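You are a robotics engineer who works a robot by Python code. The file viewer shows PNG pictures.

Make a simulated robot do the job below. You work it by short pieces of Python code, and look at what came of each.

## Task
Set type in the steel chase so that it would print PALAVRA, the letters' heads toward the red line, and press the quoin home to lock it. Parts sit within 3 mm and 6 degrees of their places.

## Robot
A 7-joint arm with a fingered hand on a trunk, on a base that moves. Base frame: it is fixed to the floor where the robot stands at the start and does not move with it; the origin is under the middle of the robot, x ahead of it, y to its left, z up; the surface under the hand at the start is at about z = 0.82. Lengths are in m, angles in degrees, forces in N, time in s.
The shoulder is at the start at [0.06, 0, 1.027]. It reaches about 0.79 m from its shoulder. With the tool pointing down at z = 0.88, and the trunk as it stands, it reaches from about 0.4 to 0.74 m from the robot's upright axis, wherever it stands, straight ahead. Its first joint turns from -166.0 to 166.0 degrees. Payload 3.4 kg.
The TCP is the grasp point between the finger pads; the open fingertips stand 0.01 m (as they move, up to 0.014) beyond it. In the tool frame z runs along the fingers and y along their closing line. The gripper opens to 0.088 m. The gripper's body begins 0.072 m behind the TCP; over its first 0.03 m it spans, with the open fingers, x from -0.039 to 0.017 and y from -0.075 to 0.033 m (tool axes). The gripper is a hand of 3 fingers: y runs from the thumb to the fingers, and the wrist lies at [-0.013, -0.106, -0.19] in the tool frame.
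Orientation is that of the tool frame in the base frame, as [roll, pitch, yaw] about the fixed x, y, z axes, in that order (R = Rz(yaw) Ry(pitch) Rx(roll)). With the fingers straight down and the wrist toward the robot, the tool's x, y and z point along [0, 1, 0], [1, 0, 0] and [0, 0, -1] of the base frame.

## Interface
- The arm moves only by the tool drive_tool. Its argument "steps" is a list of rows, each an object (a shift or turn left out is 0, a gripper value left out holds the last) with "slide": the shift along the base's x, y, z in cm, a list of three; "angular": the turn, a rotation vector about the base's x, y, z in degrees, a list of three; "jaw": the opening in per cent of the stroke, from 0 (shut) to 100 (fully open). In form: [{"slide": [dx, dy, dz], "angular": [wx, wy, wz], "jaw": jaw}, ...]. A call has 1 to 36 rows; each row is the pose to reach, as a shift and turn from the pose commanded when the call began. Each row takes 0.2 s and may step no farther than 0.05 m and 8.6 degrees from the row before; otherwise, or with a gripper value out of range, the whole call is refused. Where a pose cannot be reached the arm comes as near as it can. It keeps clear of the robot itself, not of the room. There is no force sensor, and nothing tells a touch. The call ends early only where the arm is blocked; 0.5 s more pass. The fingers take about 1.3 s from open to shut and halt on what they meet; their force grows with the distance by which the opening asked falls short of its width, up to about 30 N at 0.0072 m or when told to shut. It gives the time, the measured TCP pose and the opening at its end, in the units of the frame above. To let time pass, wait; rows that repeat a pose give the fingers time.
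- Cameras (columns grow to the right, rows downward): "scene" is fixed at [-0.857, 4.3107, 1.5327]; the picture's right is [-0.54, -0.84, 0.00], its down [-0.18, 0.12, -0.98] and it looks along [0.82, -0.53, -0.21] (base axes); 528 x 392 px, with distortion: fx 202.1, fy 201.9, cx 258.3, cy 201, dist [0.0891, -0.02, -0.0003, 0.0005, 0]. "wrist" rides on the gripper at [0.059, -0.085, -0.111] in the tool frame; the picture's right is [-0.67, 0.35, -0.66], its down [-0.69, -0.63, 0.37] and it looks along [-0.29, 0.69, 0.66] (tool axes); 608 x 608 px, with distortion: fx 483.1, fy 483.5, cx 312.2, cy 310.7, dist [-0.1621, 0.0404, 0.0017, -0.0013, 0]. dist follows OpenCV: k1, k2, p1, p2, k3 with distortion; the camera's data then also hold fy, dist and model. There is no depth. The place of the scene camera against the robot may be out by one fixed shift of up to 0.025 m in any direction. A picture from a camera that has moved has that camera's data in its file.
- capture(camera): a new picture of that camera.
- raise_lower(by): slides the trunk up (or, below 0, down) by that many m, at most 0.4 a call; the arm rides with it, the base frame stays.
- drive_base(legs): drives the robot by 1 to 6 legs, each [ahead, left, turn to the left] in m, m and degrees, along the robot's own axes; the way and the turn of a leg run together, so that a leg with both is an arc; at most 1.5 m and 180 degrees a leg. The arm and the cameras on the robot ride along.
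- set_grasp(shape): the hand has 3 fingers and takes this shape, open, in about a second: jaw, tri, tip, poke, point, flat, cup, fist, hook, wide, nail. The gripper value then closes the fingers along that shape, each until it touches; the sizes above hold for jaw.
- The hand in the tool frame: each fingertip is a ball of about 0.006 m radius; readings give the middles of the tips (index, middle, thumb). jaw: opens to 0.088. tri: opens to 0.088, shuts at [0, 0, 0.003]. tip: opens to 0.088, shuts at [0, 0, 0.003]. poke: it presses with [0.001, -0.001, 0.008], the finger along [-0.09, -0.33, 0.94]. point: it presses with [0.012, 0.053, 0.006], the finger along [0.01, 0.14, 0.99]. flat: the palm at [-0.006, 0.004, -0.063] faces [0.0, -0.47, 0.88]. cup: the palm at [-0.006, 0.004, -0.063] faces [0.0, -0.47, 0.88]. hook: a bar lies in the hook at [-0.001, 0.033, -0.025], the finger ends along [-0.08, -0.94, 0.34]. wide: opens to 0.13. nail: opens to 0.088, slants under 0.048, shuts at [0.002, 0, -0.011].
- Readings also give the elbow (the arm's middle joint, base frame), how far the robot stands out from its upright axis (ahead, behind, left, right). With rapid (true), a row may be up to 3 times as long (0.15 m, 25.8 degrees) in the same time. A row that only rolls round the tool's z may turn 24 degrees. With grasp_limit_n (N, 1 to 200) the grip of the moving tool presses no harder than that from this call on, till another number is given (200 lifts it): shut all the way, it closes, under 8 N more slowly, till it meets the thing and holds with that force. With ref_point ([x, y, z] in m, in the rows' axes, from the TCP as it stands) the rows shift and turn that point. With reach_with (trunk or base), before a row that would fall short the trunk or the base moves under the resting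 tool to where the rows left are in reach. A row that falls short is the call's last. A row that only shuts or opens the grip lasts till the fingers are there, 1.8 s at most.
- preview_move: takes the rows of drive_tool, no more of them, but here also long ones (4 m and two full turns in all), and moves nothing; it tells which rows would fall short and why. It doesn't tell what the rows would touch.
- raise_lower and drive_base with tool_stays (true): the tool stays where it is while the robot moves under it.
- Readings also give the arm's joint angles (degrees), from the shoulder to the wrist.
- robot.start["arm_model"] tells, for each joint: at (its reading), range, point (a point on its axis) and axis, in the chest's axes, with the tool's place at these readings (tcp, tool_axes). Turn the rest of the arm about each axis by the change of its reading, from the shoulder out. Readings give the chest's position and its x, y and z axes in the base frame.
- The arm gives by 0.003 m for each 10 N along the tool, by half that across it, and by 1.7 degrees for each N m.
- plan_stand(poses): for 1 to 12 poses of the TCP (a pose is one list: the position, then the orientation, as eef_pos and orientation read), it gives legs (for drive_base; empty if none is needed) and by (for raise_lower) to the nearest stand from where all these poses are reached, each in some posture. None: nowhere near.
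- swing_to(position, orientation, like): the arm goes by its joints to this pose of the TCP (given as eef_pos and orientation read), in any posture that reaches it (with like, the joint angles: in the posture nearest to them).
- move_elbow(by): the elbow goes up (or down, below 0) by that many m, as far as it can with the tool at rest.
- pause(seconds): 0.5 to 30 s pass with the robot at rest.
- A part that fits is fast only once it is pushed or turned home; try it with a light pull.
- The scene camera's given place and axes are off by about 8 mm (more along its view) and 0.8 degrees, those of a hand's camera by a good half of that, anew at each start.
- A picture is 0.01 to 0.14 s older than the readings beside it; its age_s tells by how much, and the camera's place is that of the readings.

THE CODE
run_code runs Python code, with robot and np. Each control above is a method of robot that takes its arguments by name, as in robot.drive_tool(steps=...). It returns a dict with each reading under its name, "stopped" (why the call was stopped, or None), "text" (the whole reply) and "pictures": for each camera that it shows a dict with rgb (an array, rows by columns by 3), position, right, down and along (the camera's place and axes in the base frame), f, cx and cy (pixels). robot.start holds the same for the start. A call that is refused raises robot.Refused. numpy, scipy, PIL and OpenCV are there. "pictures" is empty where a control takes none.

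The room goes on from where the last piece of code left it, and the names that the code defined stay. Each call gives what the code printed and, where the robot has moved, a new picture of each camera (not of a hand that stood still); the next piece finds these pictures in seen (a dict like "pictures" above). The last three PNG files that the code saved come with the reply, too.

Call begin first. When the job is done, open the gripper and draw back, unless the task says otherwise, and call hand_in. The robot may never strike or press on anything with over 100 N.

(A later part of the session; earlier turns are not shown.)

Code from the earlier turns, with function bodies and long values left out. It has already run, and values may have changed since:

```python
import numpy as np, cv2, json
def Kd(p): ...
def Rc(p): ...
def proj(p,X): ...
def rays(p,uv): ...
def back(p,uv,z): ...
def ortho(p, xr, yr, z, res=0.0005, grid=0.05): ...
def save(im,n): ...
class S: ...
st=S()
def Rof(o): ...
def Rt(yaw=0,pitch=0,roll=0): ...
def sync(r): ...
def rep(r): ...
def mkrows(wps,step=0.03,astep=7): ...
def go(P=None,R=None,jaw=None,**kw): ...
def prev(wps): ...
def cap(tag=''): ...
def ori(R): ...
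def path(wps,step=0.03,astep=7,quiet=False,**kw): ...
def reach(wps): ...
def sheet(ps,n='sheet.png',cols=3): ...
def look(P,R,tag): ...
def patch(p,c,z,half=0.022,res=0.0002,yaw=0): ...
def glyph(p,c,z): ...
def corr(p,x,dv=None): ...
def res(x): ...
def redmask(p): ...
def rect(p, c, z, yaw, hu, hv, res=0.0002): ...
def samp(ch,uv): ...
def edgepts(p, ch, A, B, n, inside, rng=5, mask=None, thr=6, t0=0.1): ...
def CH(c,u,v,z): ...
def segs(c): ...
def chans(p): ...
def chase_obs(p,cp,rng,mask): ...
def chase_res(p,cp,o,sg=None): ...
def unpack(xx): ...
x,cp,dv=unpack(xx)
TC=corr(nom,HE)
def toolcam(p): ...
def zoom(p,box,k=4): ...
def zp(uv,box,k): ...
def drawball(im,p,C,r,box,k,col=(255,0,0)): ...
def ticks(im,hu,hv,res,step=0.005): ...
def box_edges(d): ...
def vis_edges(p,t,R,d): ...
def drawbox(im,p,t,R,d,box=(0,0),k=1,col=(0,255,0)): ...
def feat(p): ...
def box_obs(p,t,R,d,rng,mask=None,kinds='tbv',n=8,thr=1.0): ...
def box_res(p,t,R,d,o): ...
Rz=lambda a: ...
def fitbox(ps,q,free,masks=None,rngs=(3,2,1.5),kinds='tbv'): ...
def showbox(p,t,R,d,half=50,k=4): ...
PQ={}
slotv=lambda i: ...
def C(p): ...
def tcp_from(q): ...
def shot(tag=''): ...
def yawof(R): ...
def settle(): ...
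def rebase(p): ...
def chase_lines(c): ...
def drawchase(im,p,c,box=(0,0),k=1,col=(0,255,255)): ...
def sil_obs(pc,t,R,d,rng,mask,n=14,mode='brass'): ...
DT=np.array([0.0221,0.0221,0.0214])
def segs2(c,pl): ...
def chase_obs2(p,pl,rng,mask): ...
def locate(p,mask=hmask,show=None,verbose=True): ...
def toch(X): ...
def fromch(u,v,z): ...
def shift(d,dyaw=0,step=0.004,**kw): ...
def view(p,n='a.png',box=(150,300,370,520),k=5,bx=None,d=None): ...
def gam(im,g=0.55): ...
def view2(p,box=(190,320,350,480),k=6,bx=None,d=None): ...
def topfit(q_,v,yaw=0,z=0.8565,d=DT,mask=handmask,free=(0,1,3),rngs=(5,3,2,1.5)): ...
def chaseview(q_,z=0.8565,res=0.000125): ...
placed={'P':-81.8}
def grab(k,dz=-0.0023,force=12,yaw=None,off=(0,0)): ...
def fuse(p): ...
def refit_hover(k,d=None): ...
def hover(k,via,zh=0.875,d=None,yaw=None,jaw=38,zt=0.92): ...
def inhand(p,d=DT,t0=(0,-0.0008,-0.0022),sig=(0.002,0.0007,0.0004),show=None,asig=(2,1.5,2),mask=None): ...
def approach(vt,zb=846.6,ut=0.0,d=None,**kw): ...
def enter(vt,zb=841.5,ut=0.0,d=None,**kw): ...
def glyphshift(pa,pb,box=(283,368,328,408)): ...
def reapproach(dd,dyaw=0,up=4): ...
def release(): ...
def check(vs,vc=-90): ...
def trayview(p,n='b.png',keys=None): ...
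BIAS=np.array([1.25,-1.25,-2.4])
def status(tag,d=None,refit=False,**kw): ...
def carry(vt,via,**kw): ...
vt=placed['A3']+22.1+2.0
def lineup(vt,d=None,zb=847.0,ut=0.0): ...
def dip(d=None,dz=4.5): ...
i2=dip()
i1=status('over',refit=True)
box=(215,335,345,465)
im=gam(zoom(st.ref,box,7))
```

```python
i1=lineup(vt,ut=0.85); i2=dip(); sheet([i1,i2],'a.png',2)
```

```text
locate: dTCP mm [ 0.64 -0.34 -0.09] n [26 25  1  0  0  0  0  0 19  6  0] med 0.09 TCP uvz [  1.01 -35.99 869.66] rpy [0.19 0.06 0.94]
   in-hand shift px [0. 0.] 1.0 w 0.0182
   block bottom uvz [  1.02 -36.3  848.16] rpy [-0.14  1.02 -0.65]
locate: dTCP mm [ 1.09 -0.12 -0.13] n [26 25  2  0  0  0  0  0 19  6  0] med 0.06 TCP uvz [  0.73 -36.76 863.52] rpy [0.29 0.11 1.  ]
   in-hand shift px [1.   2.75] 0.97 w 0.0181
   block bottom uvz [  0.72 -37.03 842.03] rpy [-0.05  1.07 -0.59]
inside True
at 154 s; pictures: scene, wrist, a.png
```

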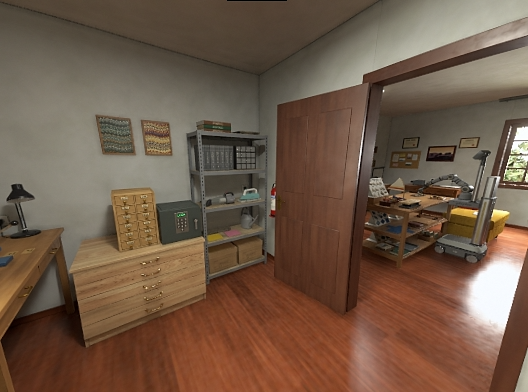

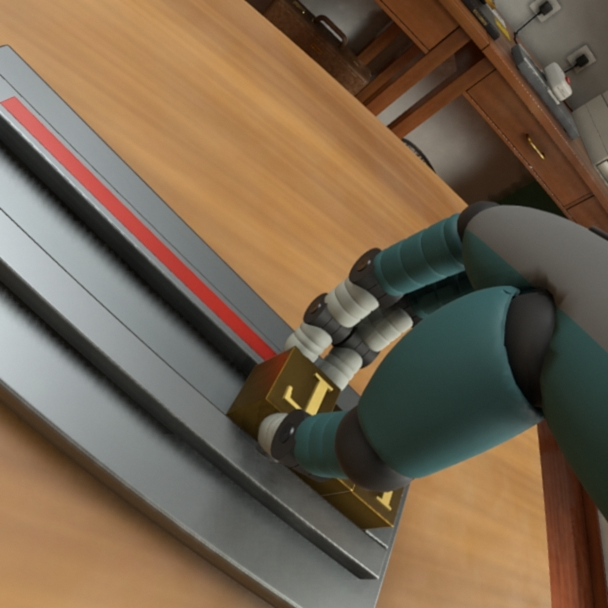

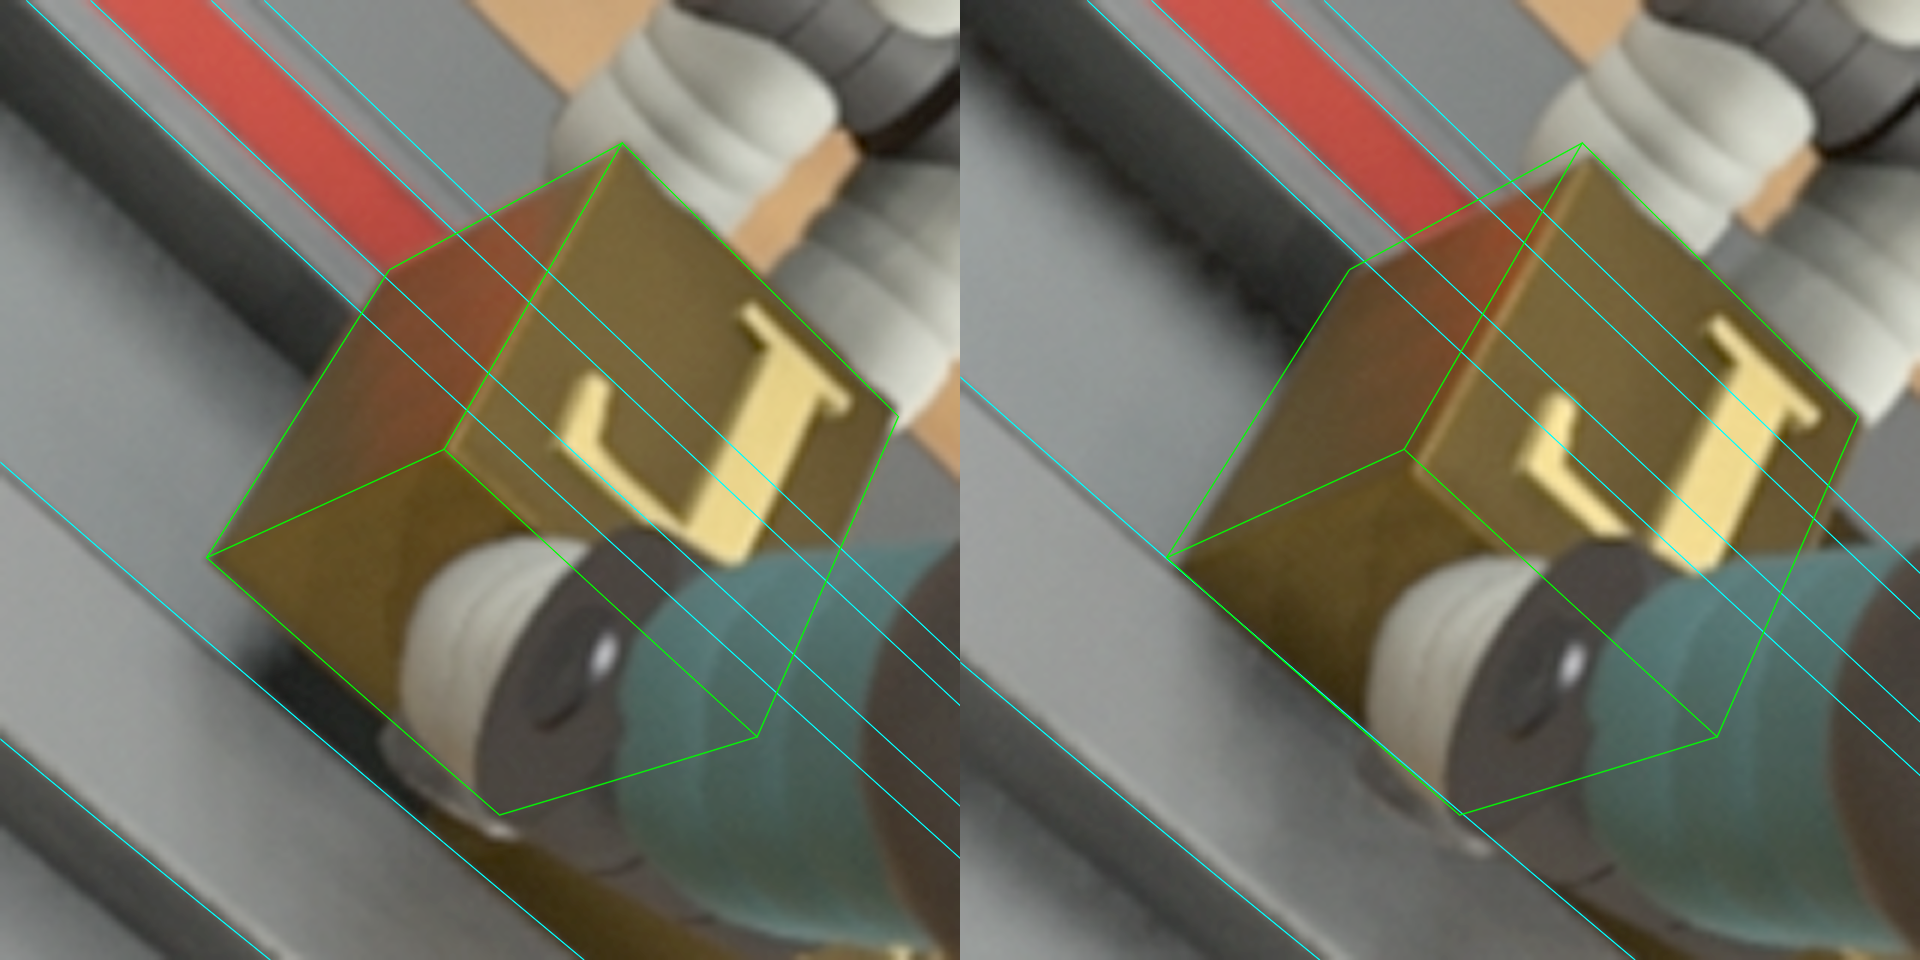

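```python
def seat(vprev,d=None,w=22.1,du=None):
    du=(0.3-st.b[0]) if du is None else du
    shift([du*0.7,0,-3.0],step=0.001,quiet=True); im=status('s1',d)
    shift([0,0,835.8-st.b[2]],step=0.001,quiet=True)
    dv=min(0,vprev+w-0.3-st.b[1])
    shift([0,dv,0],step=0.0006,quiet=True); return status('s2',d)
i1=seat(placed['A3'])
release()
i3=check([-81.8,-59.7,-37.6],-80)
save(i1,'a.png'); save(i3,'b.png')
```

```text
locate: dTCP mm [1.44 0.37 0.02] n [25 25  3  0  0  0  0  0 19  6  0] med 0.09 TCP uvz [  0.62 -36.28 861.35] rpy [0.28 0.05 1.  ]
   in-hand shift px [1.   2.75] 0.97 w 0.0181
   block bottom uvz [  0.63 -36.55 839.86] rpy [-0.05  1.01 -0.58]
locate: dTCP mm [ 0.76 -0.97 -0.2 ] n [25 25  3  0  0  0  0  0 19  6  1] med 0.08 TCP uvz [  0.36 -36.41 856.04] rpy [0.28 0.07 1.01]
   in-hand shift px [1. 2.] 0.98 w 0.0181
   block bottom uvz [  0.37 -36.69 834.55] rpy [-0.06  1.02 -0.58]
w 0.0303
locate: dTCP mm [ 0.55 -0.29 -0.63] n [40 26  3  2  0  0  0  0 29 14  1] med 0.09 TCP uvz [-35.31 -80.39 929.01] rpy [ 0.37 17.77 -0.02]
u 0.27 v -82.10 z 857.0 yaw -0.1 err 0.29 n 29
u 0.59 v -59.95 z 857.0 yaw 0.3 err 0.20 n 25
u 0.13 v -37.12 z 857.0 yaw -0.1 err 0.12 n 24
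at 164 s; pictures: scene, wrist, a.png, b.png
```

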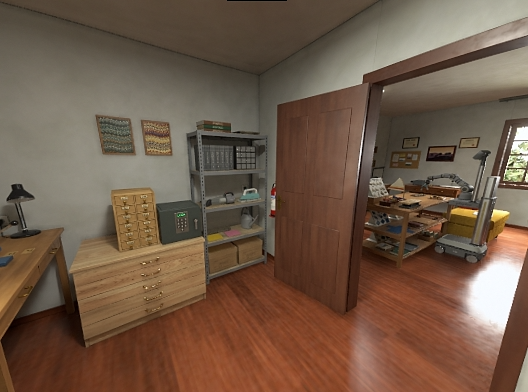

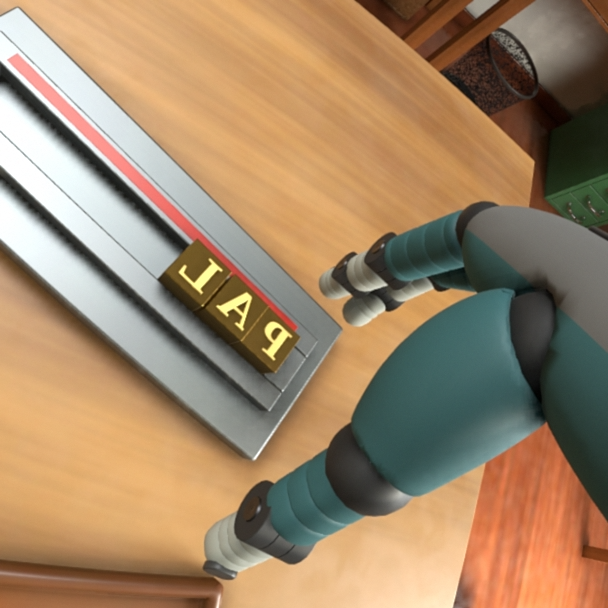

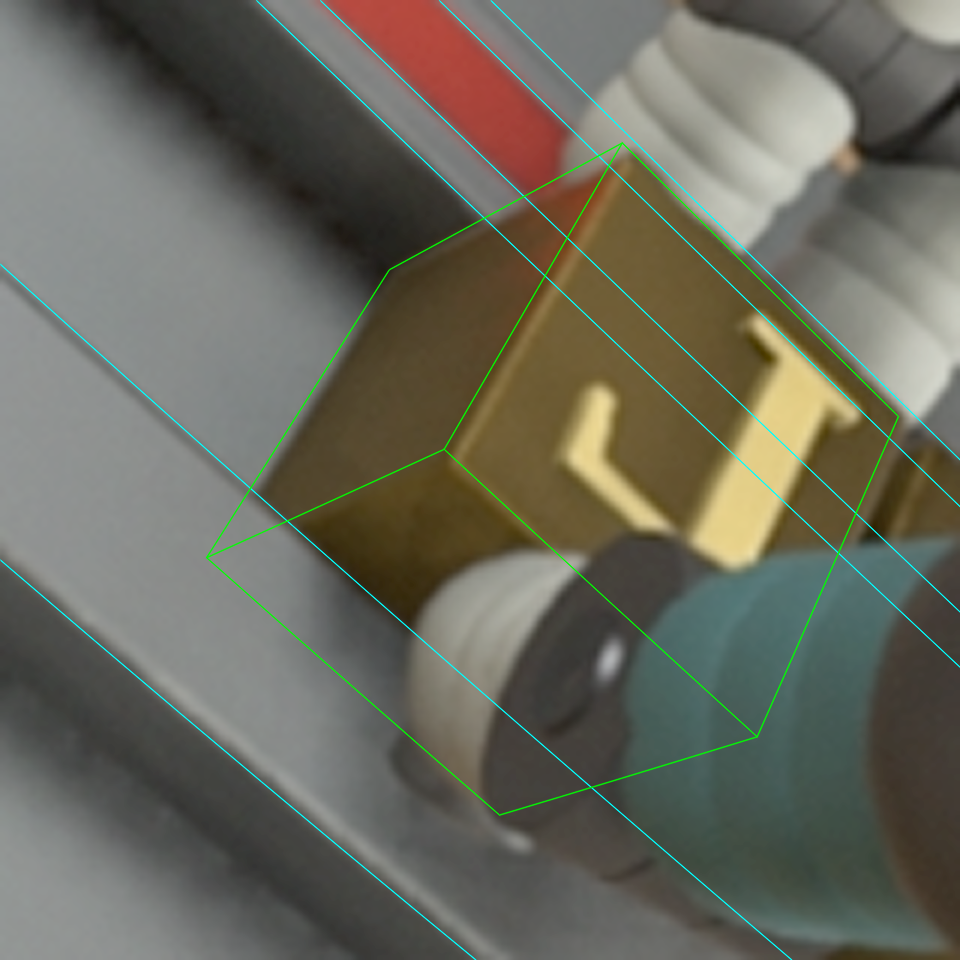

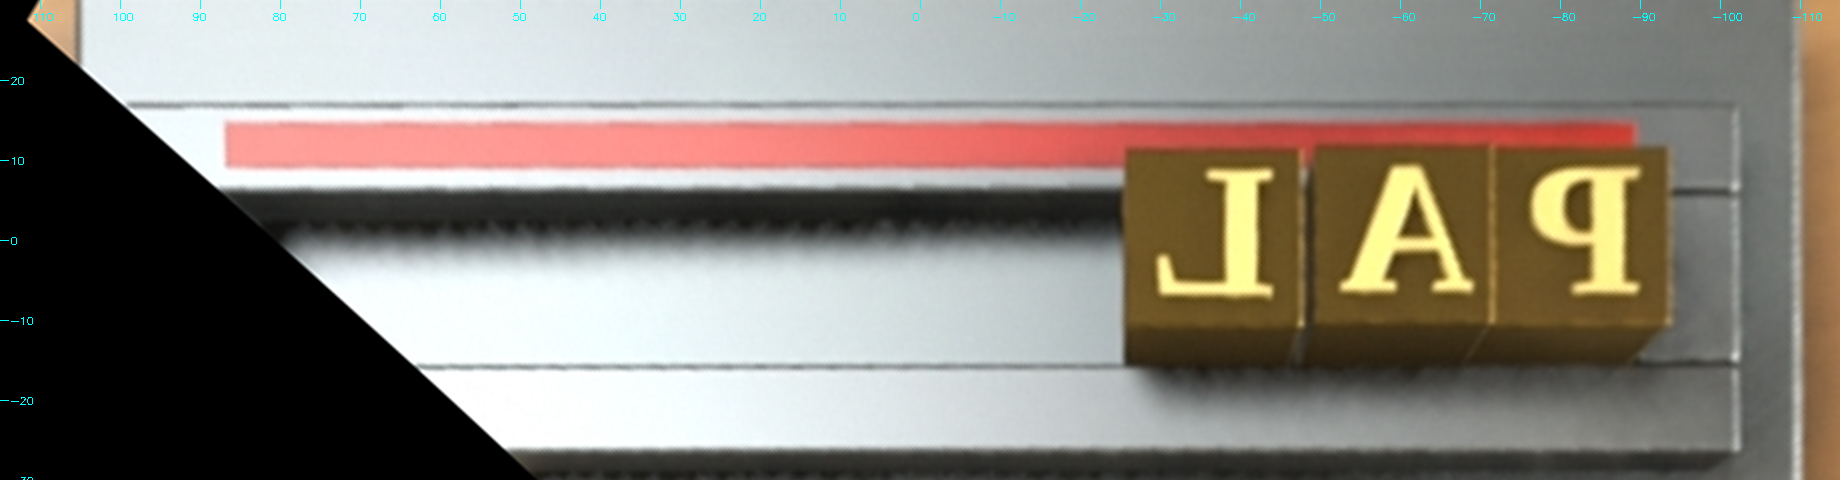

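```python
placed['L']=-37.1
q=PQ['A2']
ok,tx=reach([([0.50,-0.09,0.96],Rt(-70)),([0.42,-0.09,0.96],Rt(-120)),([q[0],q[1],0.92],Rt(q[3])),([q[0],q[1],0.848],None)]); print(tx)
assert ok
hover('A2',[([0.50,-0.09,0.96],Rt(-70)),([0.42,-0.09,0.96],Rt(-120))]); print(st.r['text'])
```

```text
every row is in reach
fingertips at the last pose, as now bent (base frame): [[0.345, -0.111, 0.845], [0.341, -0.096, 0.844], [0.438, -0.076, 0.846]]
t 176.6 pos [0.3897, -0.0894, 0.8748] ori [179.8, -0.2, -73.8] w 0.033 stopped None q [-16.1, 34.9, -28.2, 96.6, -1.3, 85.3, 152.1]
   err mm [-1.4  0.3 -0.2] deg [-0.25  0.14  0.19]
TCP [ 0.3904 -0.0886  0.8749] [   0.2353   -0.0171 -163.8426] fit-model mm [0.91 0.33] yaw 0.48 0.25 56
time: 176.6
eef_pos: [0.3897, -0.0894, 0.8748]
orientation: [179.8, -0.2, -73.8]
grip_width: 0.033
shape: tri
fingertips: [[0.0063, 0.0232, 0.0033], [-0.0067, 0.0228, 0.003], [0.0, -0.0233, 0.0028]]
joint angles: [-16.1, 34.9, -28.2, 96.6, -1.3, 85.3, 152.1]
elbow: [0.2307, 0.0333, 1.2254]
joints allow a turn about the tool's z of: [70.0, -140.0]
trunk travel left (down, up): [-0.5, 0.09]
robot x, y, heading: [-0.0032, -0.0027, 0.1]
stands out: [0.541, 0.245, 0.238, 0.237]
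chest position: [-0.0008, 0.0008, 1.0263]
chest axes: [[1.0, 0.0, 0.0001], [0.0, 1.0, -0.0005], [-0.0001, 0.0005, 1.0]]
at 177 s; pictures: scene, wrist, a.png
```

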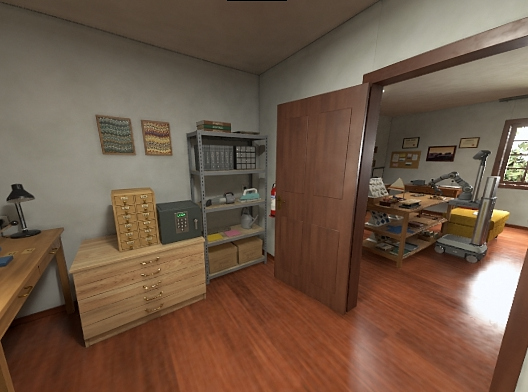

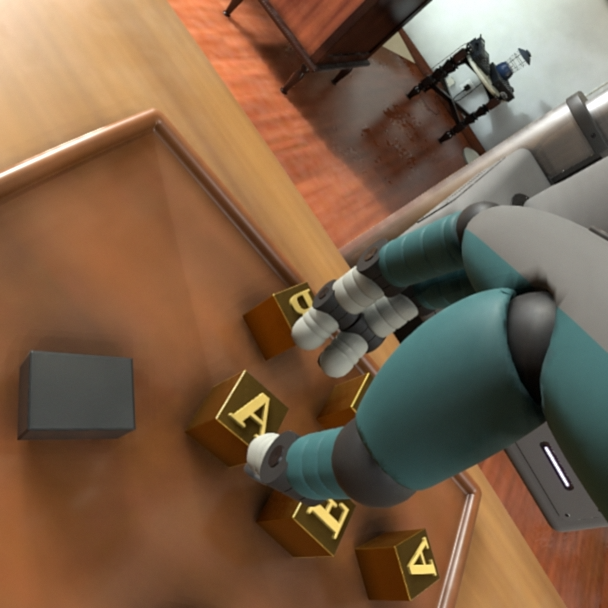

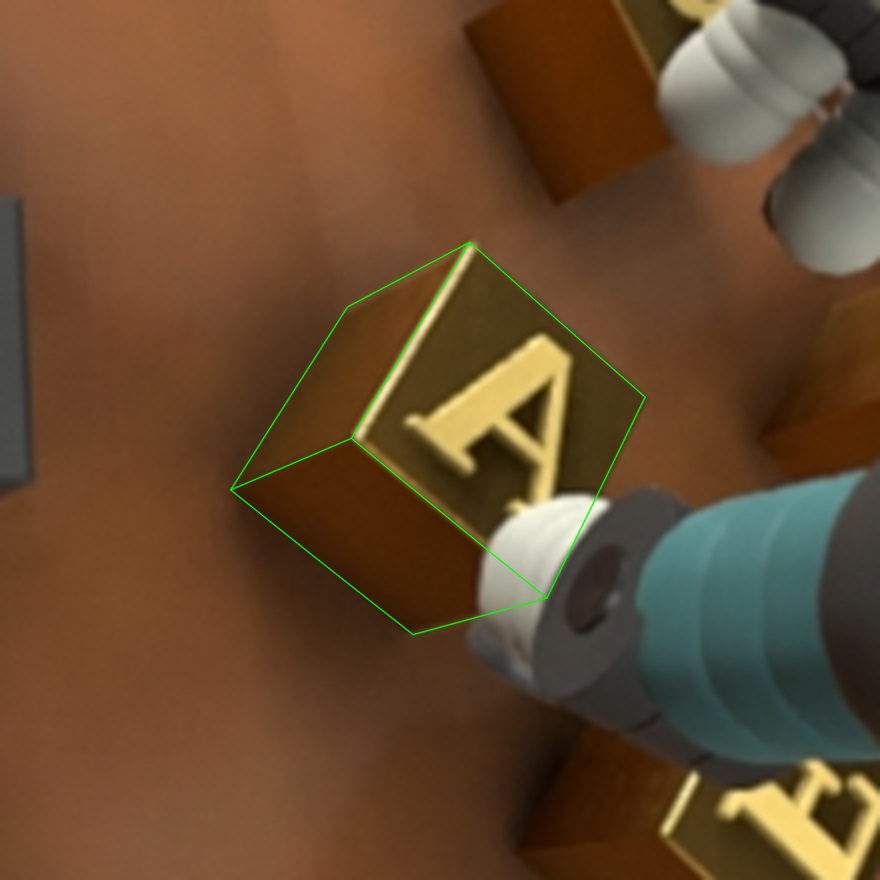

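```python
pa,pb,pc=grab('A2')
assert 0.014<st.r['grip_width']<0.023
vt=placed['L']+22.1+2.0
i0=carry(vt+1,[([0.44,-0.09,0.95],Rt(-110)),([0.54,-0.09,0.95],Rt(-60))])
i1=lineup(vt,ut=0.55); i2=dip(); sheet([i0,i1,i2],'b.png',2)
```

```text
t 178.3 pos [0.3903, -0.0907, 0.8486] ori [179.8, -0.2, -73.8] w 0.0332 stopped None q [-15.3, 38.4, -27.4, 96.9, -0.1, 81.7, 152.1]
   err mm [-1.5  0.   0.6] deg [-0.25  0.14  0.09]
TCP [ 0.3914 -0.0911  0.8497]
t 179.8 pos [0.3903, -0.091, 0.8484] ori [179.9, -0.2, -73.8] w 0.0177 stopped None q [-15.3, 38.4, -27.5, 96.9, 0.0, 81.6, 152.0]
   err mm [-1.5 -0.3  0.4] deg [-0.22  0.04  0.09]
[[0.0073, 0.0145, 0.0028], [-0.0078, 0.0141, 0.0032], [0.0009, -0.0154, 0.0018]]
t 181.6 pos [0.3899, -0.0891, 0.8978] ori [179.9, -0.2, -73.7] w 0.0158 stopped None q [-16.7, 32.4, -29.2, 95.7, -2.2, 88.5, 151.6]
   err mm [-1.9  1.6 -0.2] deg [-0.22  0.04  0.19]
[[0.0064, 0.014, 0.0034], [-0.0078, 0.0141, 0.0032], [0.0019, -0.0147, 0.003]]
t 194.3 pos [0.6459, -0.0912, 0.8844] ori [-179.8, -0.3, 72.9] w 0.016 stopped None q [11.8, 42.1, 4.5, 77.5, -17.7, 24.7, 21.3]
   err mm [-0.8  1.2  0.4] deg [ 0.35  0.1  -0.22]
locate: dTCP mm [ 0.55  0.34 -0.49] n [21 21  3  0  0  1  3  0 16  8  2] med 0.07 TCP uvz [  0.82 -10.75 883.31] rpy [ 0.31  0.14 -0.08]
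inhand top mm [ 0.09 -1.97 -3.49] rot(tool) deg [ 0.42 -0.42  1.68] bottom [-0.07 -2.13 17.91] n 77 med 0.36
   block bottom uvz [ -0.1  -11.97 863.  ] rpy [-0.12  0.57 -1.76]
locate: dTCP mm [ 0.94 -0.97 -1.01] n [20 20  3  0  0  1  3  0 16  7  3] med 0.09 TCP uvz [  1.84 -12.24 868.21] rpy [0.29 0.12 1.07]
   in-hand shift px [1.5 2. ] 0.99 w 0.0162
   block bottom uvz [  0.92 -13.51 847.9 ] rpy [-0.14  0.55 -0.61]
locate: dTCP mm [ 2.22 -0.96  0.08] n [20 20  3  0  0  1  3  0 16  6  4] med 0.09 TCP uvz [  0.72 -11.73 867.06] rpy [0.29 0.18 1.02]
   in-hand shift px [1.75 2.5 ] 0.99 w 0.0162
   block bottom uvz [ -0.22 -13.   846.76] rpy [-0.15  0.61 -0.66]
locate: dTCP mm [ 1.88  0.33 -0.41] n [20 20  3  0  0  1  3  0 16  6  3] med 0.09 TCP uvz [  1.11 -12.65 867.6 ] rpy [0.29 0.14 1.06]
   in-hand shift px [1.5 2.5] 0.99 w 0.0162
   block bottom uvz [  0.19 -13.92 847.29] rpy [-0.15  0.57 -0.62]
locate: dTCP mm [ 0.84  0.85 -1.63] n [20 20  3  0  0  1  3  0 16  7  3] med 0.09 TCP uvz [  2.34 -11.54 866.35] rpy [0.32 0.15 1.1 ]
   in-hand shift px [0.75 2.75] 0.97 w 0.0162
   block bottom uvz [  1.41 -12.8  846.05] rpy [-0.11  0.58 -0.58]
locate: dTCP mm [ 1.82 -0.54 -0.  ] n [20 20  3  0  0  1  3  0 16  6  3] med 0.10 TCP uvz [  1.06 -11.43 868.27] rpy [0.29 0.16 1.06]
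   in-hand shift px [0.75 2.75] 0.97 w 0.0161
   block bottom uvz [  0.13 -12.7  847.96] rpy [-0.14  0.58 -0.62]
locate: dTCP mm [ 0.5  -0.53 -0.28] n [20 19  3  0  0  1  3  0 16  4  4] med 0.09 TCP uvz [  1.69 -11.79 861.8 ] rpy [0.25 0.16 1.04]
   in-hand shift px [0.   1.75] 0.98 w 0.0159
   block bottom uvz [  0.76 -13.07 841.49] rpy [-0.19  0.59 -0.64]
inside True
at 203 s; pictures: scene, wrist, a.png, b.png
```

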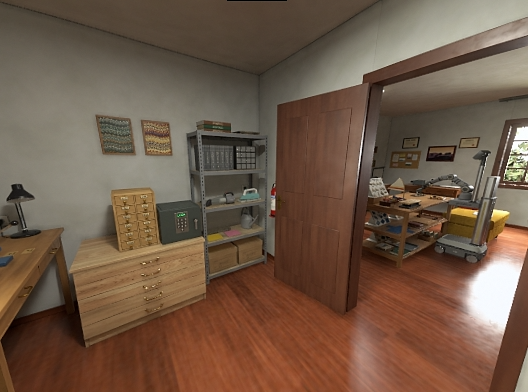

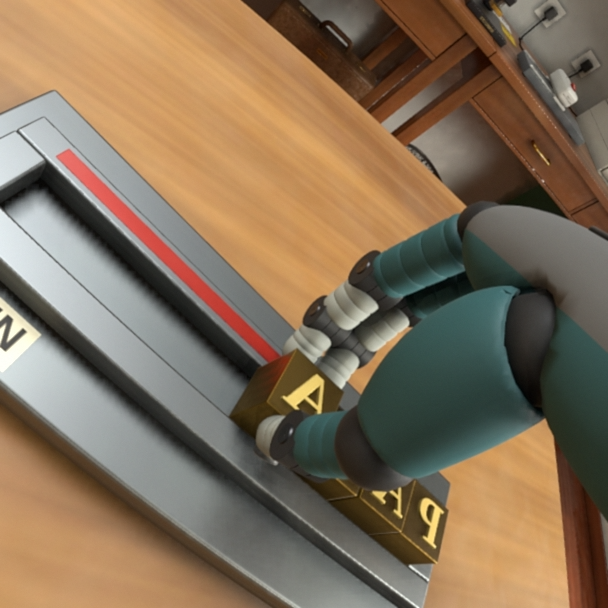

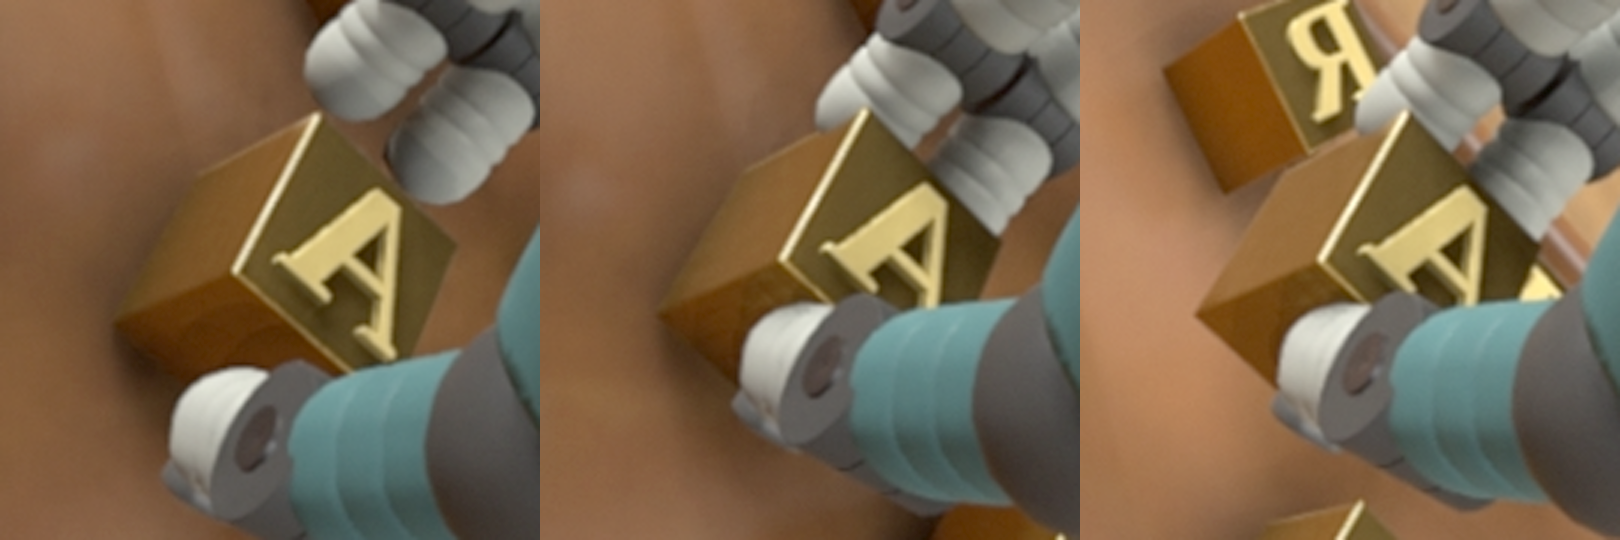

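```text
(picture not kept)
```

```python
def seat(vtarget,d=None,over=1.0):
    shift([0,0,836.6-st.b[2]],step=0.001,quiet=True); im=status('s1',d)
    assert st.b[2]<838.6
    dv=min(0,vtarget-over-st.b[1])
    shift([0,dv,0],step=0.0006,quiet=True); im=status('s2',d)
    shift([0,0.3,-0.8],step=0.0008,quiet=True); return im
i1=seat(-15.8)
release()
i3=check([-81.8,-59.7,-37.6,-15.6],-65)
save(i1,'a.png'); save(i3,'b.png')
```

```text
locate: dTCP mm [ 1.55 -0.05 -1.01] n [20 19  3  0  0  1  3  0 15  3  4] med 0.08 TCP uvz [  1.42 -11.73 856.84] rpy [0.31 0.18 1.08]
   in-hand shift px [-1.  1.] 0.97 w 0.0152
   block bottom uvz [  0.49 -13.   836.53] rpy [-0.13  0.61 -0.6 ]
locate: dTCP mm [ 0.86  0.42 -1.07] n [20 20  3  0  0  1  3  0 16  3  4] med 0.08 TCP uvz [  1.02 -14.73 855.94] rpy [0.26 0.2  1.05]
   in-hand shift px [-1.    0.25] 0.97 w 0.0152
   block bottom uvz [  0.08 -16.01 835.64] rpy [-0.17  0.63 -0.63]
w 0.0322
locate: dTCP mm [ 0.16 -0.44 -0.95] n [40 21  3  2  0  1  2  0 27 11  3] med 0.07 TCP uvz [-35.64 -64.98 929.26] rpy [ 0.27 17.78 -0.03]
u 0.29 v -82.14 z 857.0 yaw -0.2 err 0.29 n 29
u 0.61 v -60.13 z 857.0 yaw 0.1 err 0.25 n 32
u 0.26 v -38.18 z 857.0 yaw -0.4 err 0.19 n 24
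u 0.20 v -15.96 z 857.0 yaw -0.3 err 0.21 n 32
at 212 s; pictures: scene, wrist, a.png, b.png
```

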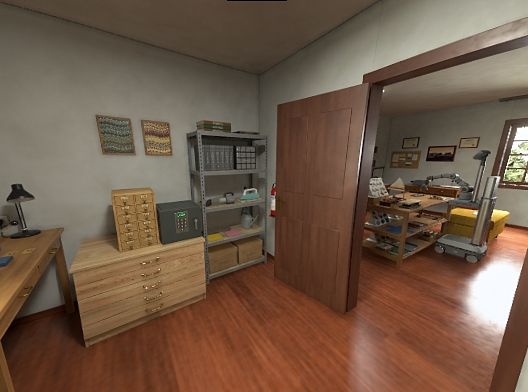

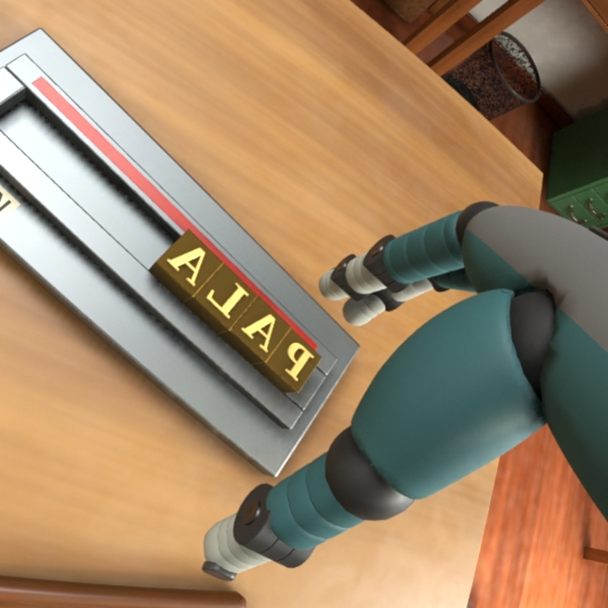

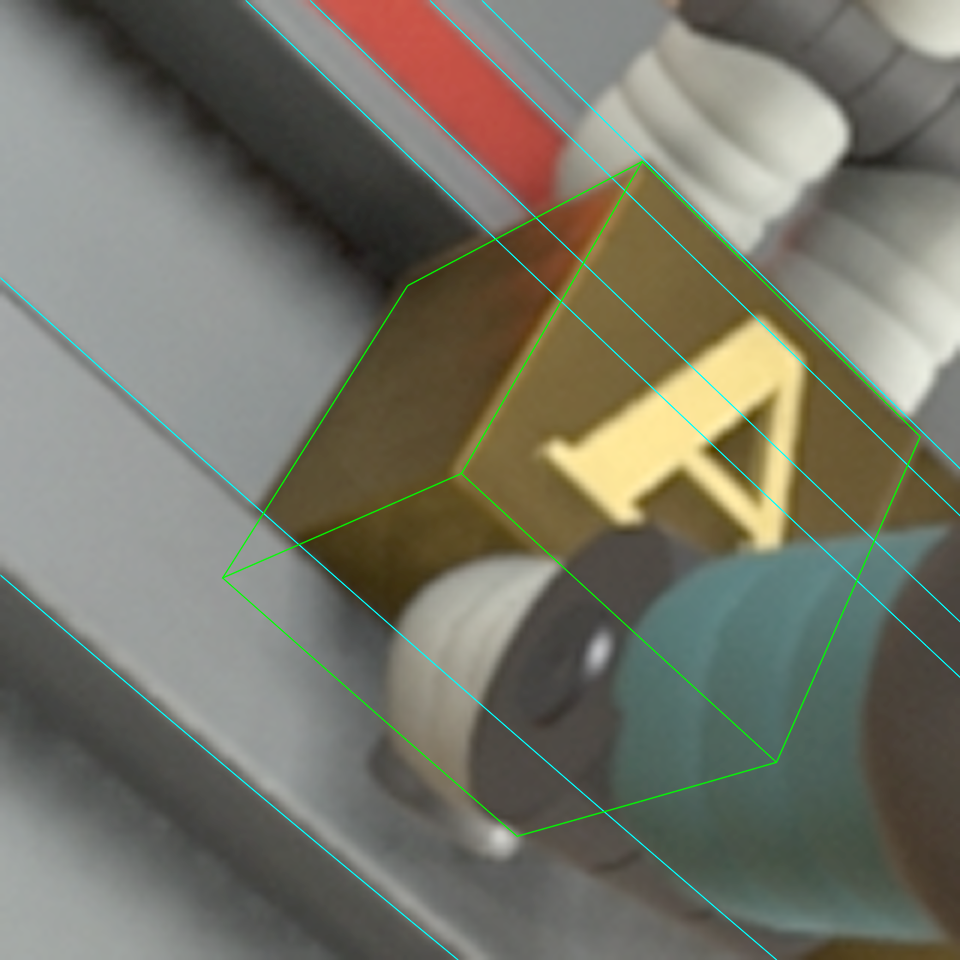

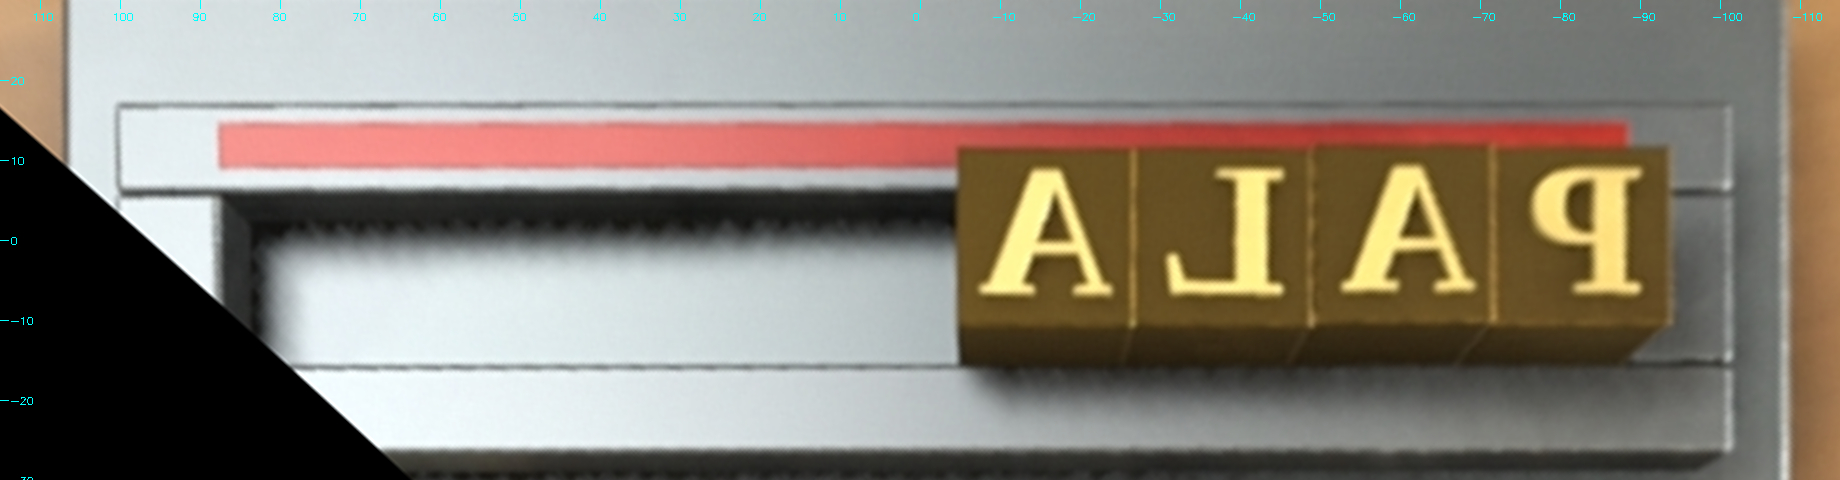

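```python
placed['L']=-38.2; placed['A2']=-16.0
q=PQ['V']
ok,tx=reach([([q[0],q[1],0.92],Rt(q[3])),([q[0],q[1],0.848],None)]); print(tx); assert ok
hover('V',[([0.52,-0.06,0.95],Rt(-5))]);
```

```text
every row is in reach
fingertips at the last pose, as now bent (base frame): [[0.502, -0.029, 0.845], [0.504, -0.043, 0.843], [0.404, -0.049, 0.846]]
t 216.9 pos [0.4526, -0.0416, 0.8752] ori [180.0, -0.3, 97.2] w 0.0324 stopped None q [48.5, 10.0, 36.3, 131.5, 51.1, 9.1, -70.1]
   err mm [-2.2  0.8  0.2] deg [ 0.3   0.04 -0.17]
TCP [ 0.4529 -0.0419  0.8752] [0.0925 0.0604 7.3009] fit-model mm [-0.88  0.01] yaw -0.01 0.2 45
at 217 s; pictures: scene, wrist, a.png
```

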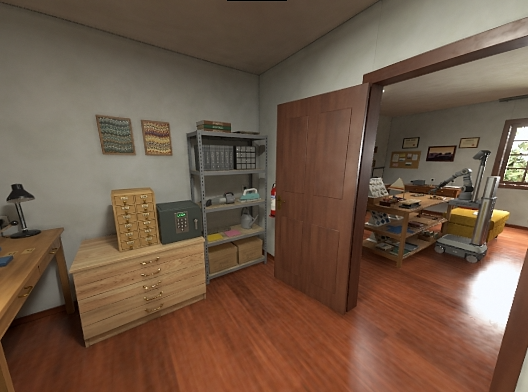

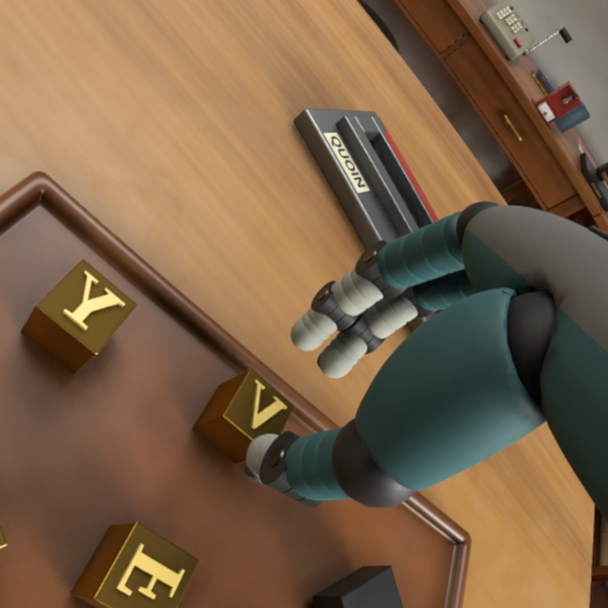

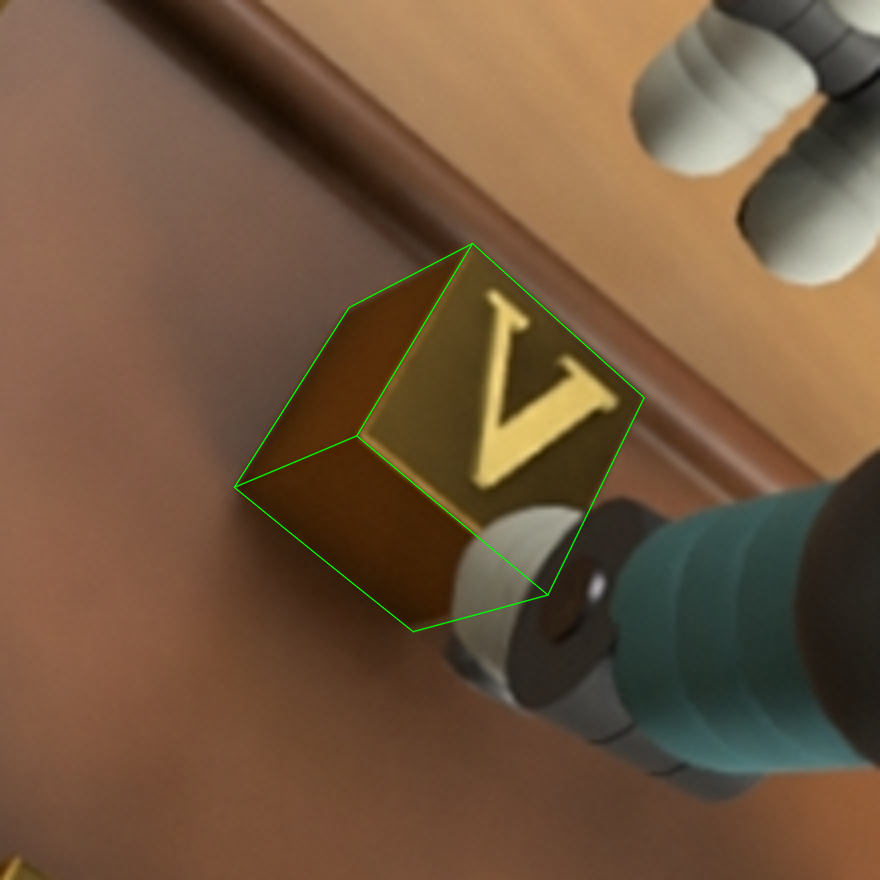

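```python
Pg=np.array([0,0.0,-0.004]); Jg=np.array([(proj(TC,Pg+e*1e-3)-proj(TC,Pg))[0] for e in np.eye(3)[:2]]).T
def status(tag,d=None,refit=False,**kw):
    d=DT if d is None else d
    p=shot(tag); q_,t,R=locate(p)
    if refit: st.bx=inhand(p,d,**kw); st.ref=p; st.gs=np.zeros(2); sh=np.zeros(2)
    else:
        st.gs,sc=glyphshift(st.ref,p); sh=np.linalg.solve(Jg,st.gs) if sc>0.85 else np.zeros(2); print('   in-hand shift mm (v,u)',sh.round(2),sc,'w',st.r['grip_width'])
    bx=(st.bx[0]+np.r_[sh,0]/1000,st.bx[1]); st.loc=(q_,t,R,bx)
    b=toch(t+R.apply(bx[0]+bx[1].apply([0,0,-d[2]])))*1000+BIAS; Rw=Rz(-cp[2])*R*bx[1]
    print('   block bottom uvz',b.round(2),'rpy',Rw.as_euler('xyz',degrees=True).round(2)); st.b=b; st.byaw=Rw.as_euler('xyz',degrees=True)[2]
    return view2(q_,bx=bx,d=d)
def lineup(vt,d=None,zb=847.0,ut=0.4):
    dd=np.array([ut,vt,zb])-st.b; w=lambda a:Rz(cp[2]).apply(np.array(a)/1000)
    path([(st.pos+w([dd[0],dd[1],-2]),Rz(-0.7*st.byaw)*st.R,None,0.002),(st.pos+w(dd+[0,0,3]),None,None,0.004),(st.pos+w(dd),None,None,0.0012)],quiet=True); assert st.ok
    im=status('mouth',d)
    for i in range(3):
        e=np.array([ut,vt,zb])-st.b; e[0]+=0.35*e[2]
        if abs(e[0])<0.4 and abs(e[1])<1.0: break
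        reapproach(e*[0.7,0.7,0.3]); im=status('mouth',d)
    return im
pa,pb,pc=grab('V')
assert 0.014<st.r['grip_width']<0.023
vt=placed['A2']+22.1+2.2
i0=carry(vt+1,[([0.55,-0.05,0.95],Rt(-5))])
i1=lineup(vt); i2=dip(); sheet([i0,i1,i2],'b.png',2)
```

```text
t 218.5 pos [0.4555, -0.0405, 0.8471] ori [180.0, -0.3, 97.2] w 0.0324 stopped None q [57.1, 18.9, 45.9, 131.5, 49.5, 1.2, -73.3]
   err mm [-1.3  2.3 -0.9] deg [ 0.3   0.04 -0.24]
TCP [ 0.4551 -0.0417  0.8471]
t 219.7 pos [0.4555, -0.0404, 0.8467] ori [-179.9, -0.3, 97.3] w 0.0176 stopped None q [57.2, 19.1, 46.0, 131.5, 49.4, 1.1, -73.3]
   err mm [-1.3  2.4 -1.3] deg [ 0.28  0.14 -0.14]
[[0.0073, 0.0133, 0.0035], [-0.0072, 0.0136, 0.0035], [0.0002, -0.0162, 0.0021]]
t 221.6 pos [0.4572, -0.0419, 0.8983] ori [180.0, -0.3, 97.2] w 0.0171 stopped None q [46.2, 6.1, 33.8, 129.8, 42.2, 13.7, -59.3]
   err mm [0.4 0.9 0.3] deg [ 0.3   0.04 -0.24]
[[0.0073, 0.0133, 0.0035], [-0.0072, 0.0136, 0.0035], [0.0002, -0.0162, 0.0021]]
t 227.9 pos [0.6522, -0.0698, 0.8832] ori [-179.9, 0.1, 73.0] w 0.0176 stopped None q [9.2, 42.9, 4.5, 76.5, -21.3, 25.7, 26.6]
   err mm [-0.7  2.2 -0.8] deg [-0.07  0.12 -0.12]
locate: dTCP mm [ 1.55  0.64 -0.16] n [16 16  3  0  2  3  3  0 13  6  6] med 0.09 TCP uvz [  0.35  10.61 883.09] rpy [ 0.11  0.01 -0.1 ]
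inhand top mm [-0.94 -1.71 -3.87] rot(tool) deg [ 1.88 -0.53 -0.63] bottom [-1.14 -2.41 17.52] n 75 med 0.33
   block bottom uvz [ -0.81   8.26 863.16] rpy [-0.4   1.88  0.53]
locate: dTCP mm [ 1.43 -0.85  0.58] n [15 15  3  0  2  3  3  0 13  2  6] med 0.08 TCP uvz [  1.84   9.75 867.05] rpy [ 0.09  0.12 -0.59]
   in-hand shift mm (v,u) [-0. -0.] 1.0 w 0.0176
   block bottom uvz [  0.63   7.41 847.13] rpy [-0.43  2.    0.04]
locate: dTCP mm [ 0.45 -0.27  0.82] n [15 15  3  0  2  3  3  0 13  2  6] med 0.10 TCP uvz [  1.62   9.99 862.31] rpy [-0.1   0.07 -0.7 ]
   in-hand shift mm (v,u) [-0. -0.] 1.0 w 0.0176
   block bottom uvz [  0.43   7.6  842.4 ] rpy [-0.62  1.95 -0.08]
inside True
at 232 s; pictures: scene, wrist, a.png, b.png
```

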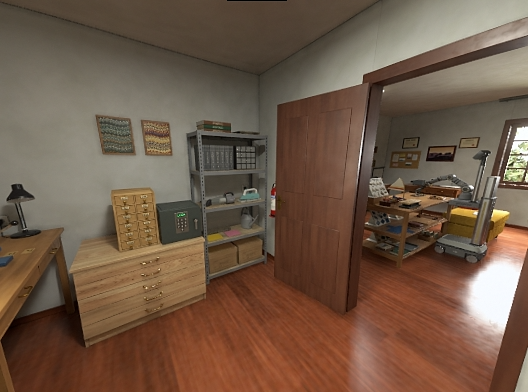

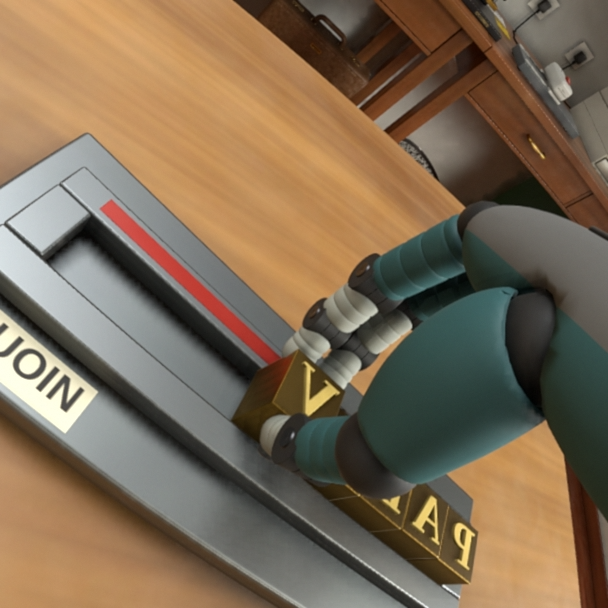

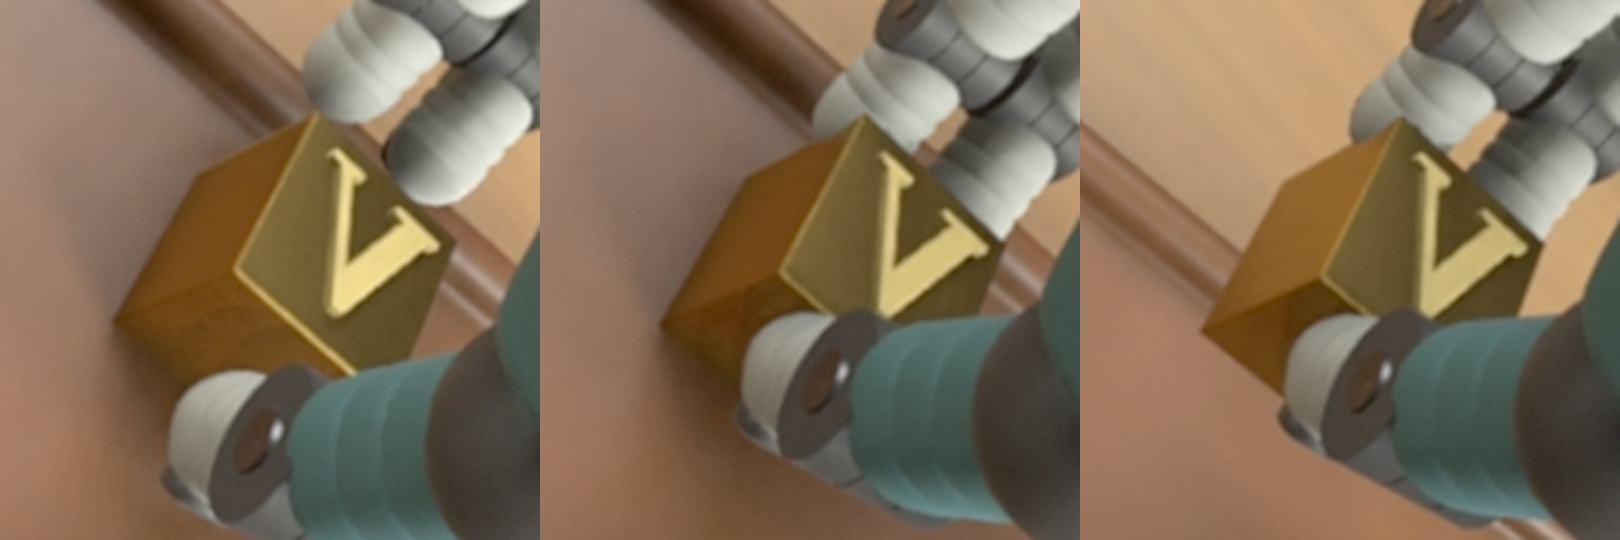

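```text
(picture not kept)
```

```python
i1=seat(6.1)
release()
i3=check([-82,-60,-38,-16,6],-55)
save(i3,'b.png')
placed['V']=6.1
q=PQ['R']
ok,tx=reach([([0.48,-0.09,0.96],Rt(-60)),([q[0],q[1],0.92],Rt(q[3])),([q[0],q[1],0.848],None)]); print(tx); assert ok
hover('R',[([0.48,-0.09,0.96],Rt(-60))]);
```

```text
locate: dTCP mm [0.97 0.16 0.61] n [15 15  3  0  2  3  3  0 13  3  6] med 0.09 TCP uvz [  1.57   9.62 856.74] rpy [-0.07  0.17 -0.68]
   in-hand shift mm (v,u) [-0. -0.] 1.0 w 0.0176
   block bottom uvz [  0.35   7.24 836.83] rpy [-0.58  2.04 -0.06]
locate: dTCP mm [1.74 0.73 0.85] n [15 15  3  0  2  3  3  0 13  2  6] med 0.08 TCP uvz [  1.77   8.3  857.08] rpy [-0.03  0.16 -0.64]
   in-hand shift mm (v,u) [-0.07 -0.14] 1.0 w 0.0182
   block bottom uvz [  0.4    5.85 837.16] rpy [-0.54  2.04 -0.01]
w 0.0317
locate: dTCP mm [-0.33 -0.37  0.03] n [40 16  3  2  1  2  3  0 27  0  5] med 0.08 TCP uvz [-34.85 -54.8  929.27] rpy [ 0.21 18.05 -0.17]
u 0.33 v -82.65 z 857.0 yaw 0.7 err 0.41 n 32
u 0.61 v -60.22 z 857.0 yaw -0.0 err 0.25 n 32
u 0.25 v -38.29 z 857.0 yaw -0.3 err 0.15 n 32
u 0.18 v -16.20 z 857.0 yaw -0.1 err 0.10 n 24
u 0.41 v 7.18 z 857.0 yaw 1.7 err 0.21 n 32
every row is in reach
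fingertips at the last pose, as now bent (base frame): [[0.34, -0.156, 0.845], [0.326, -0.155, 0.844], [0.349, -0.057, 0.846]]
t 250.8 pos [0.3415, -0.106, 0.875] ori [180.0, -0.2, -9.1] w 0.034 stopped None q [-4.4, 5.9, -4.5, 134.7, -45.4, 55.8, 130.8]
   err mm [-0.5  0.9  0. ] deg [-0.03 -0.2  -0.23]
TCP [ 0.3417 -0.1062  0.8736] [  0.2368  -0.0802 -99.05  ] fit-model mm [1.74 1.33] yaw -1.36 0.44 52
at 251 s; pictures: scene, wrist, b.png, a.png
```

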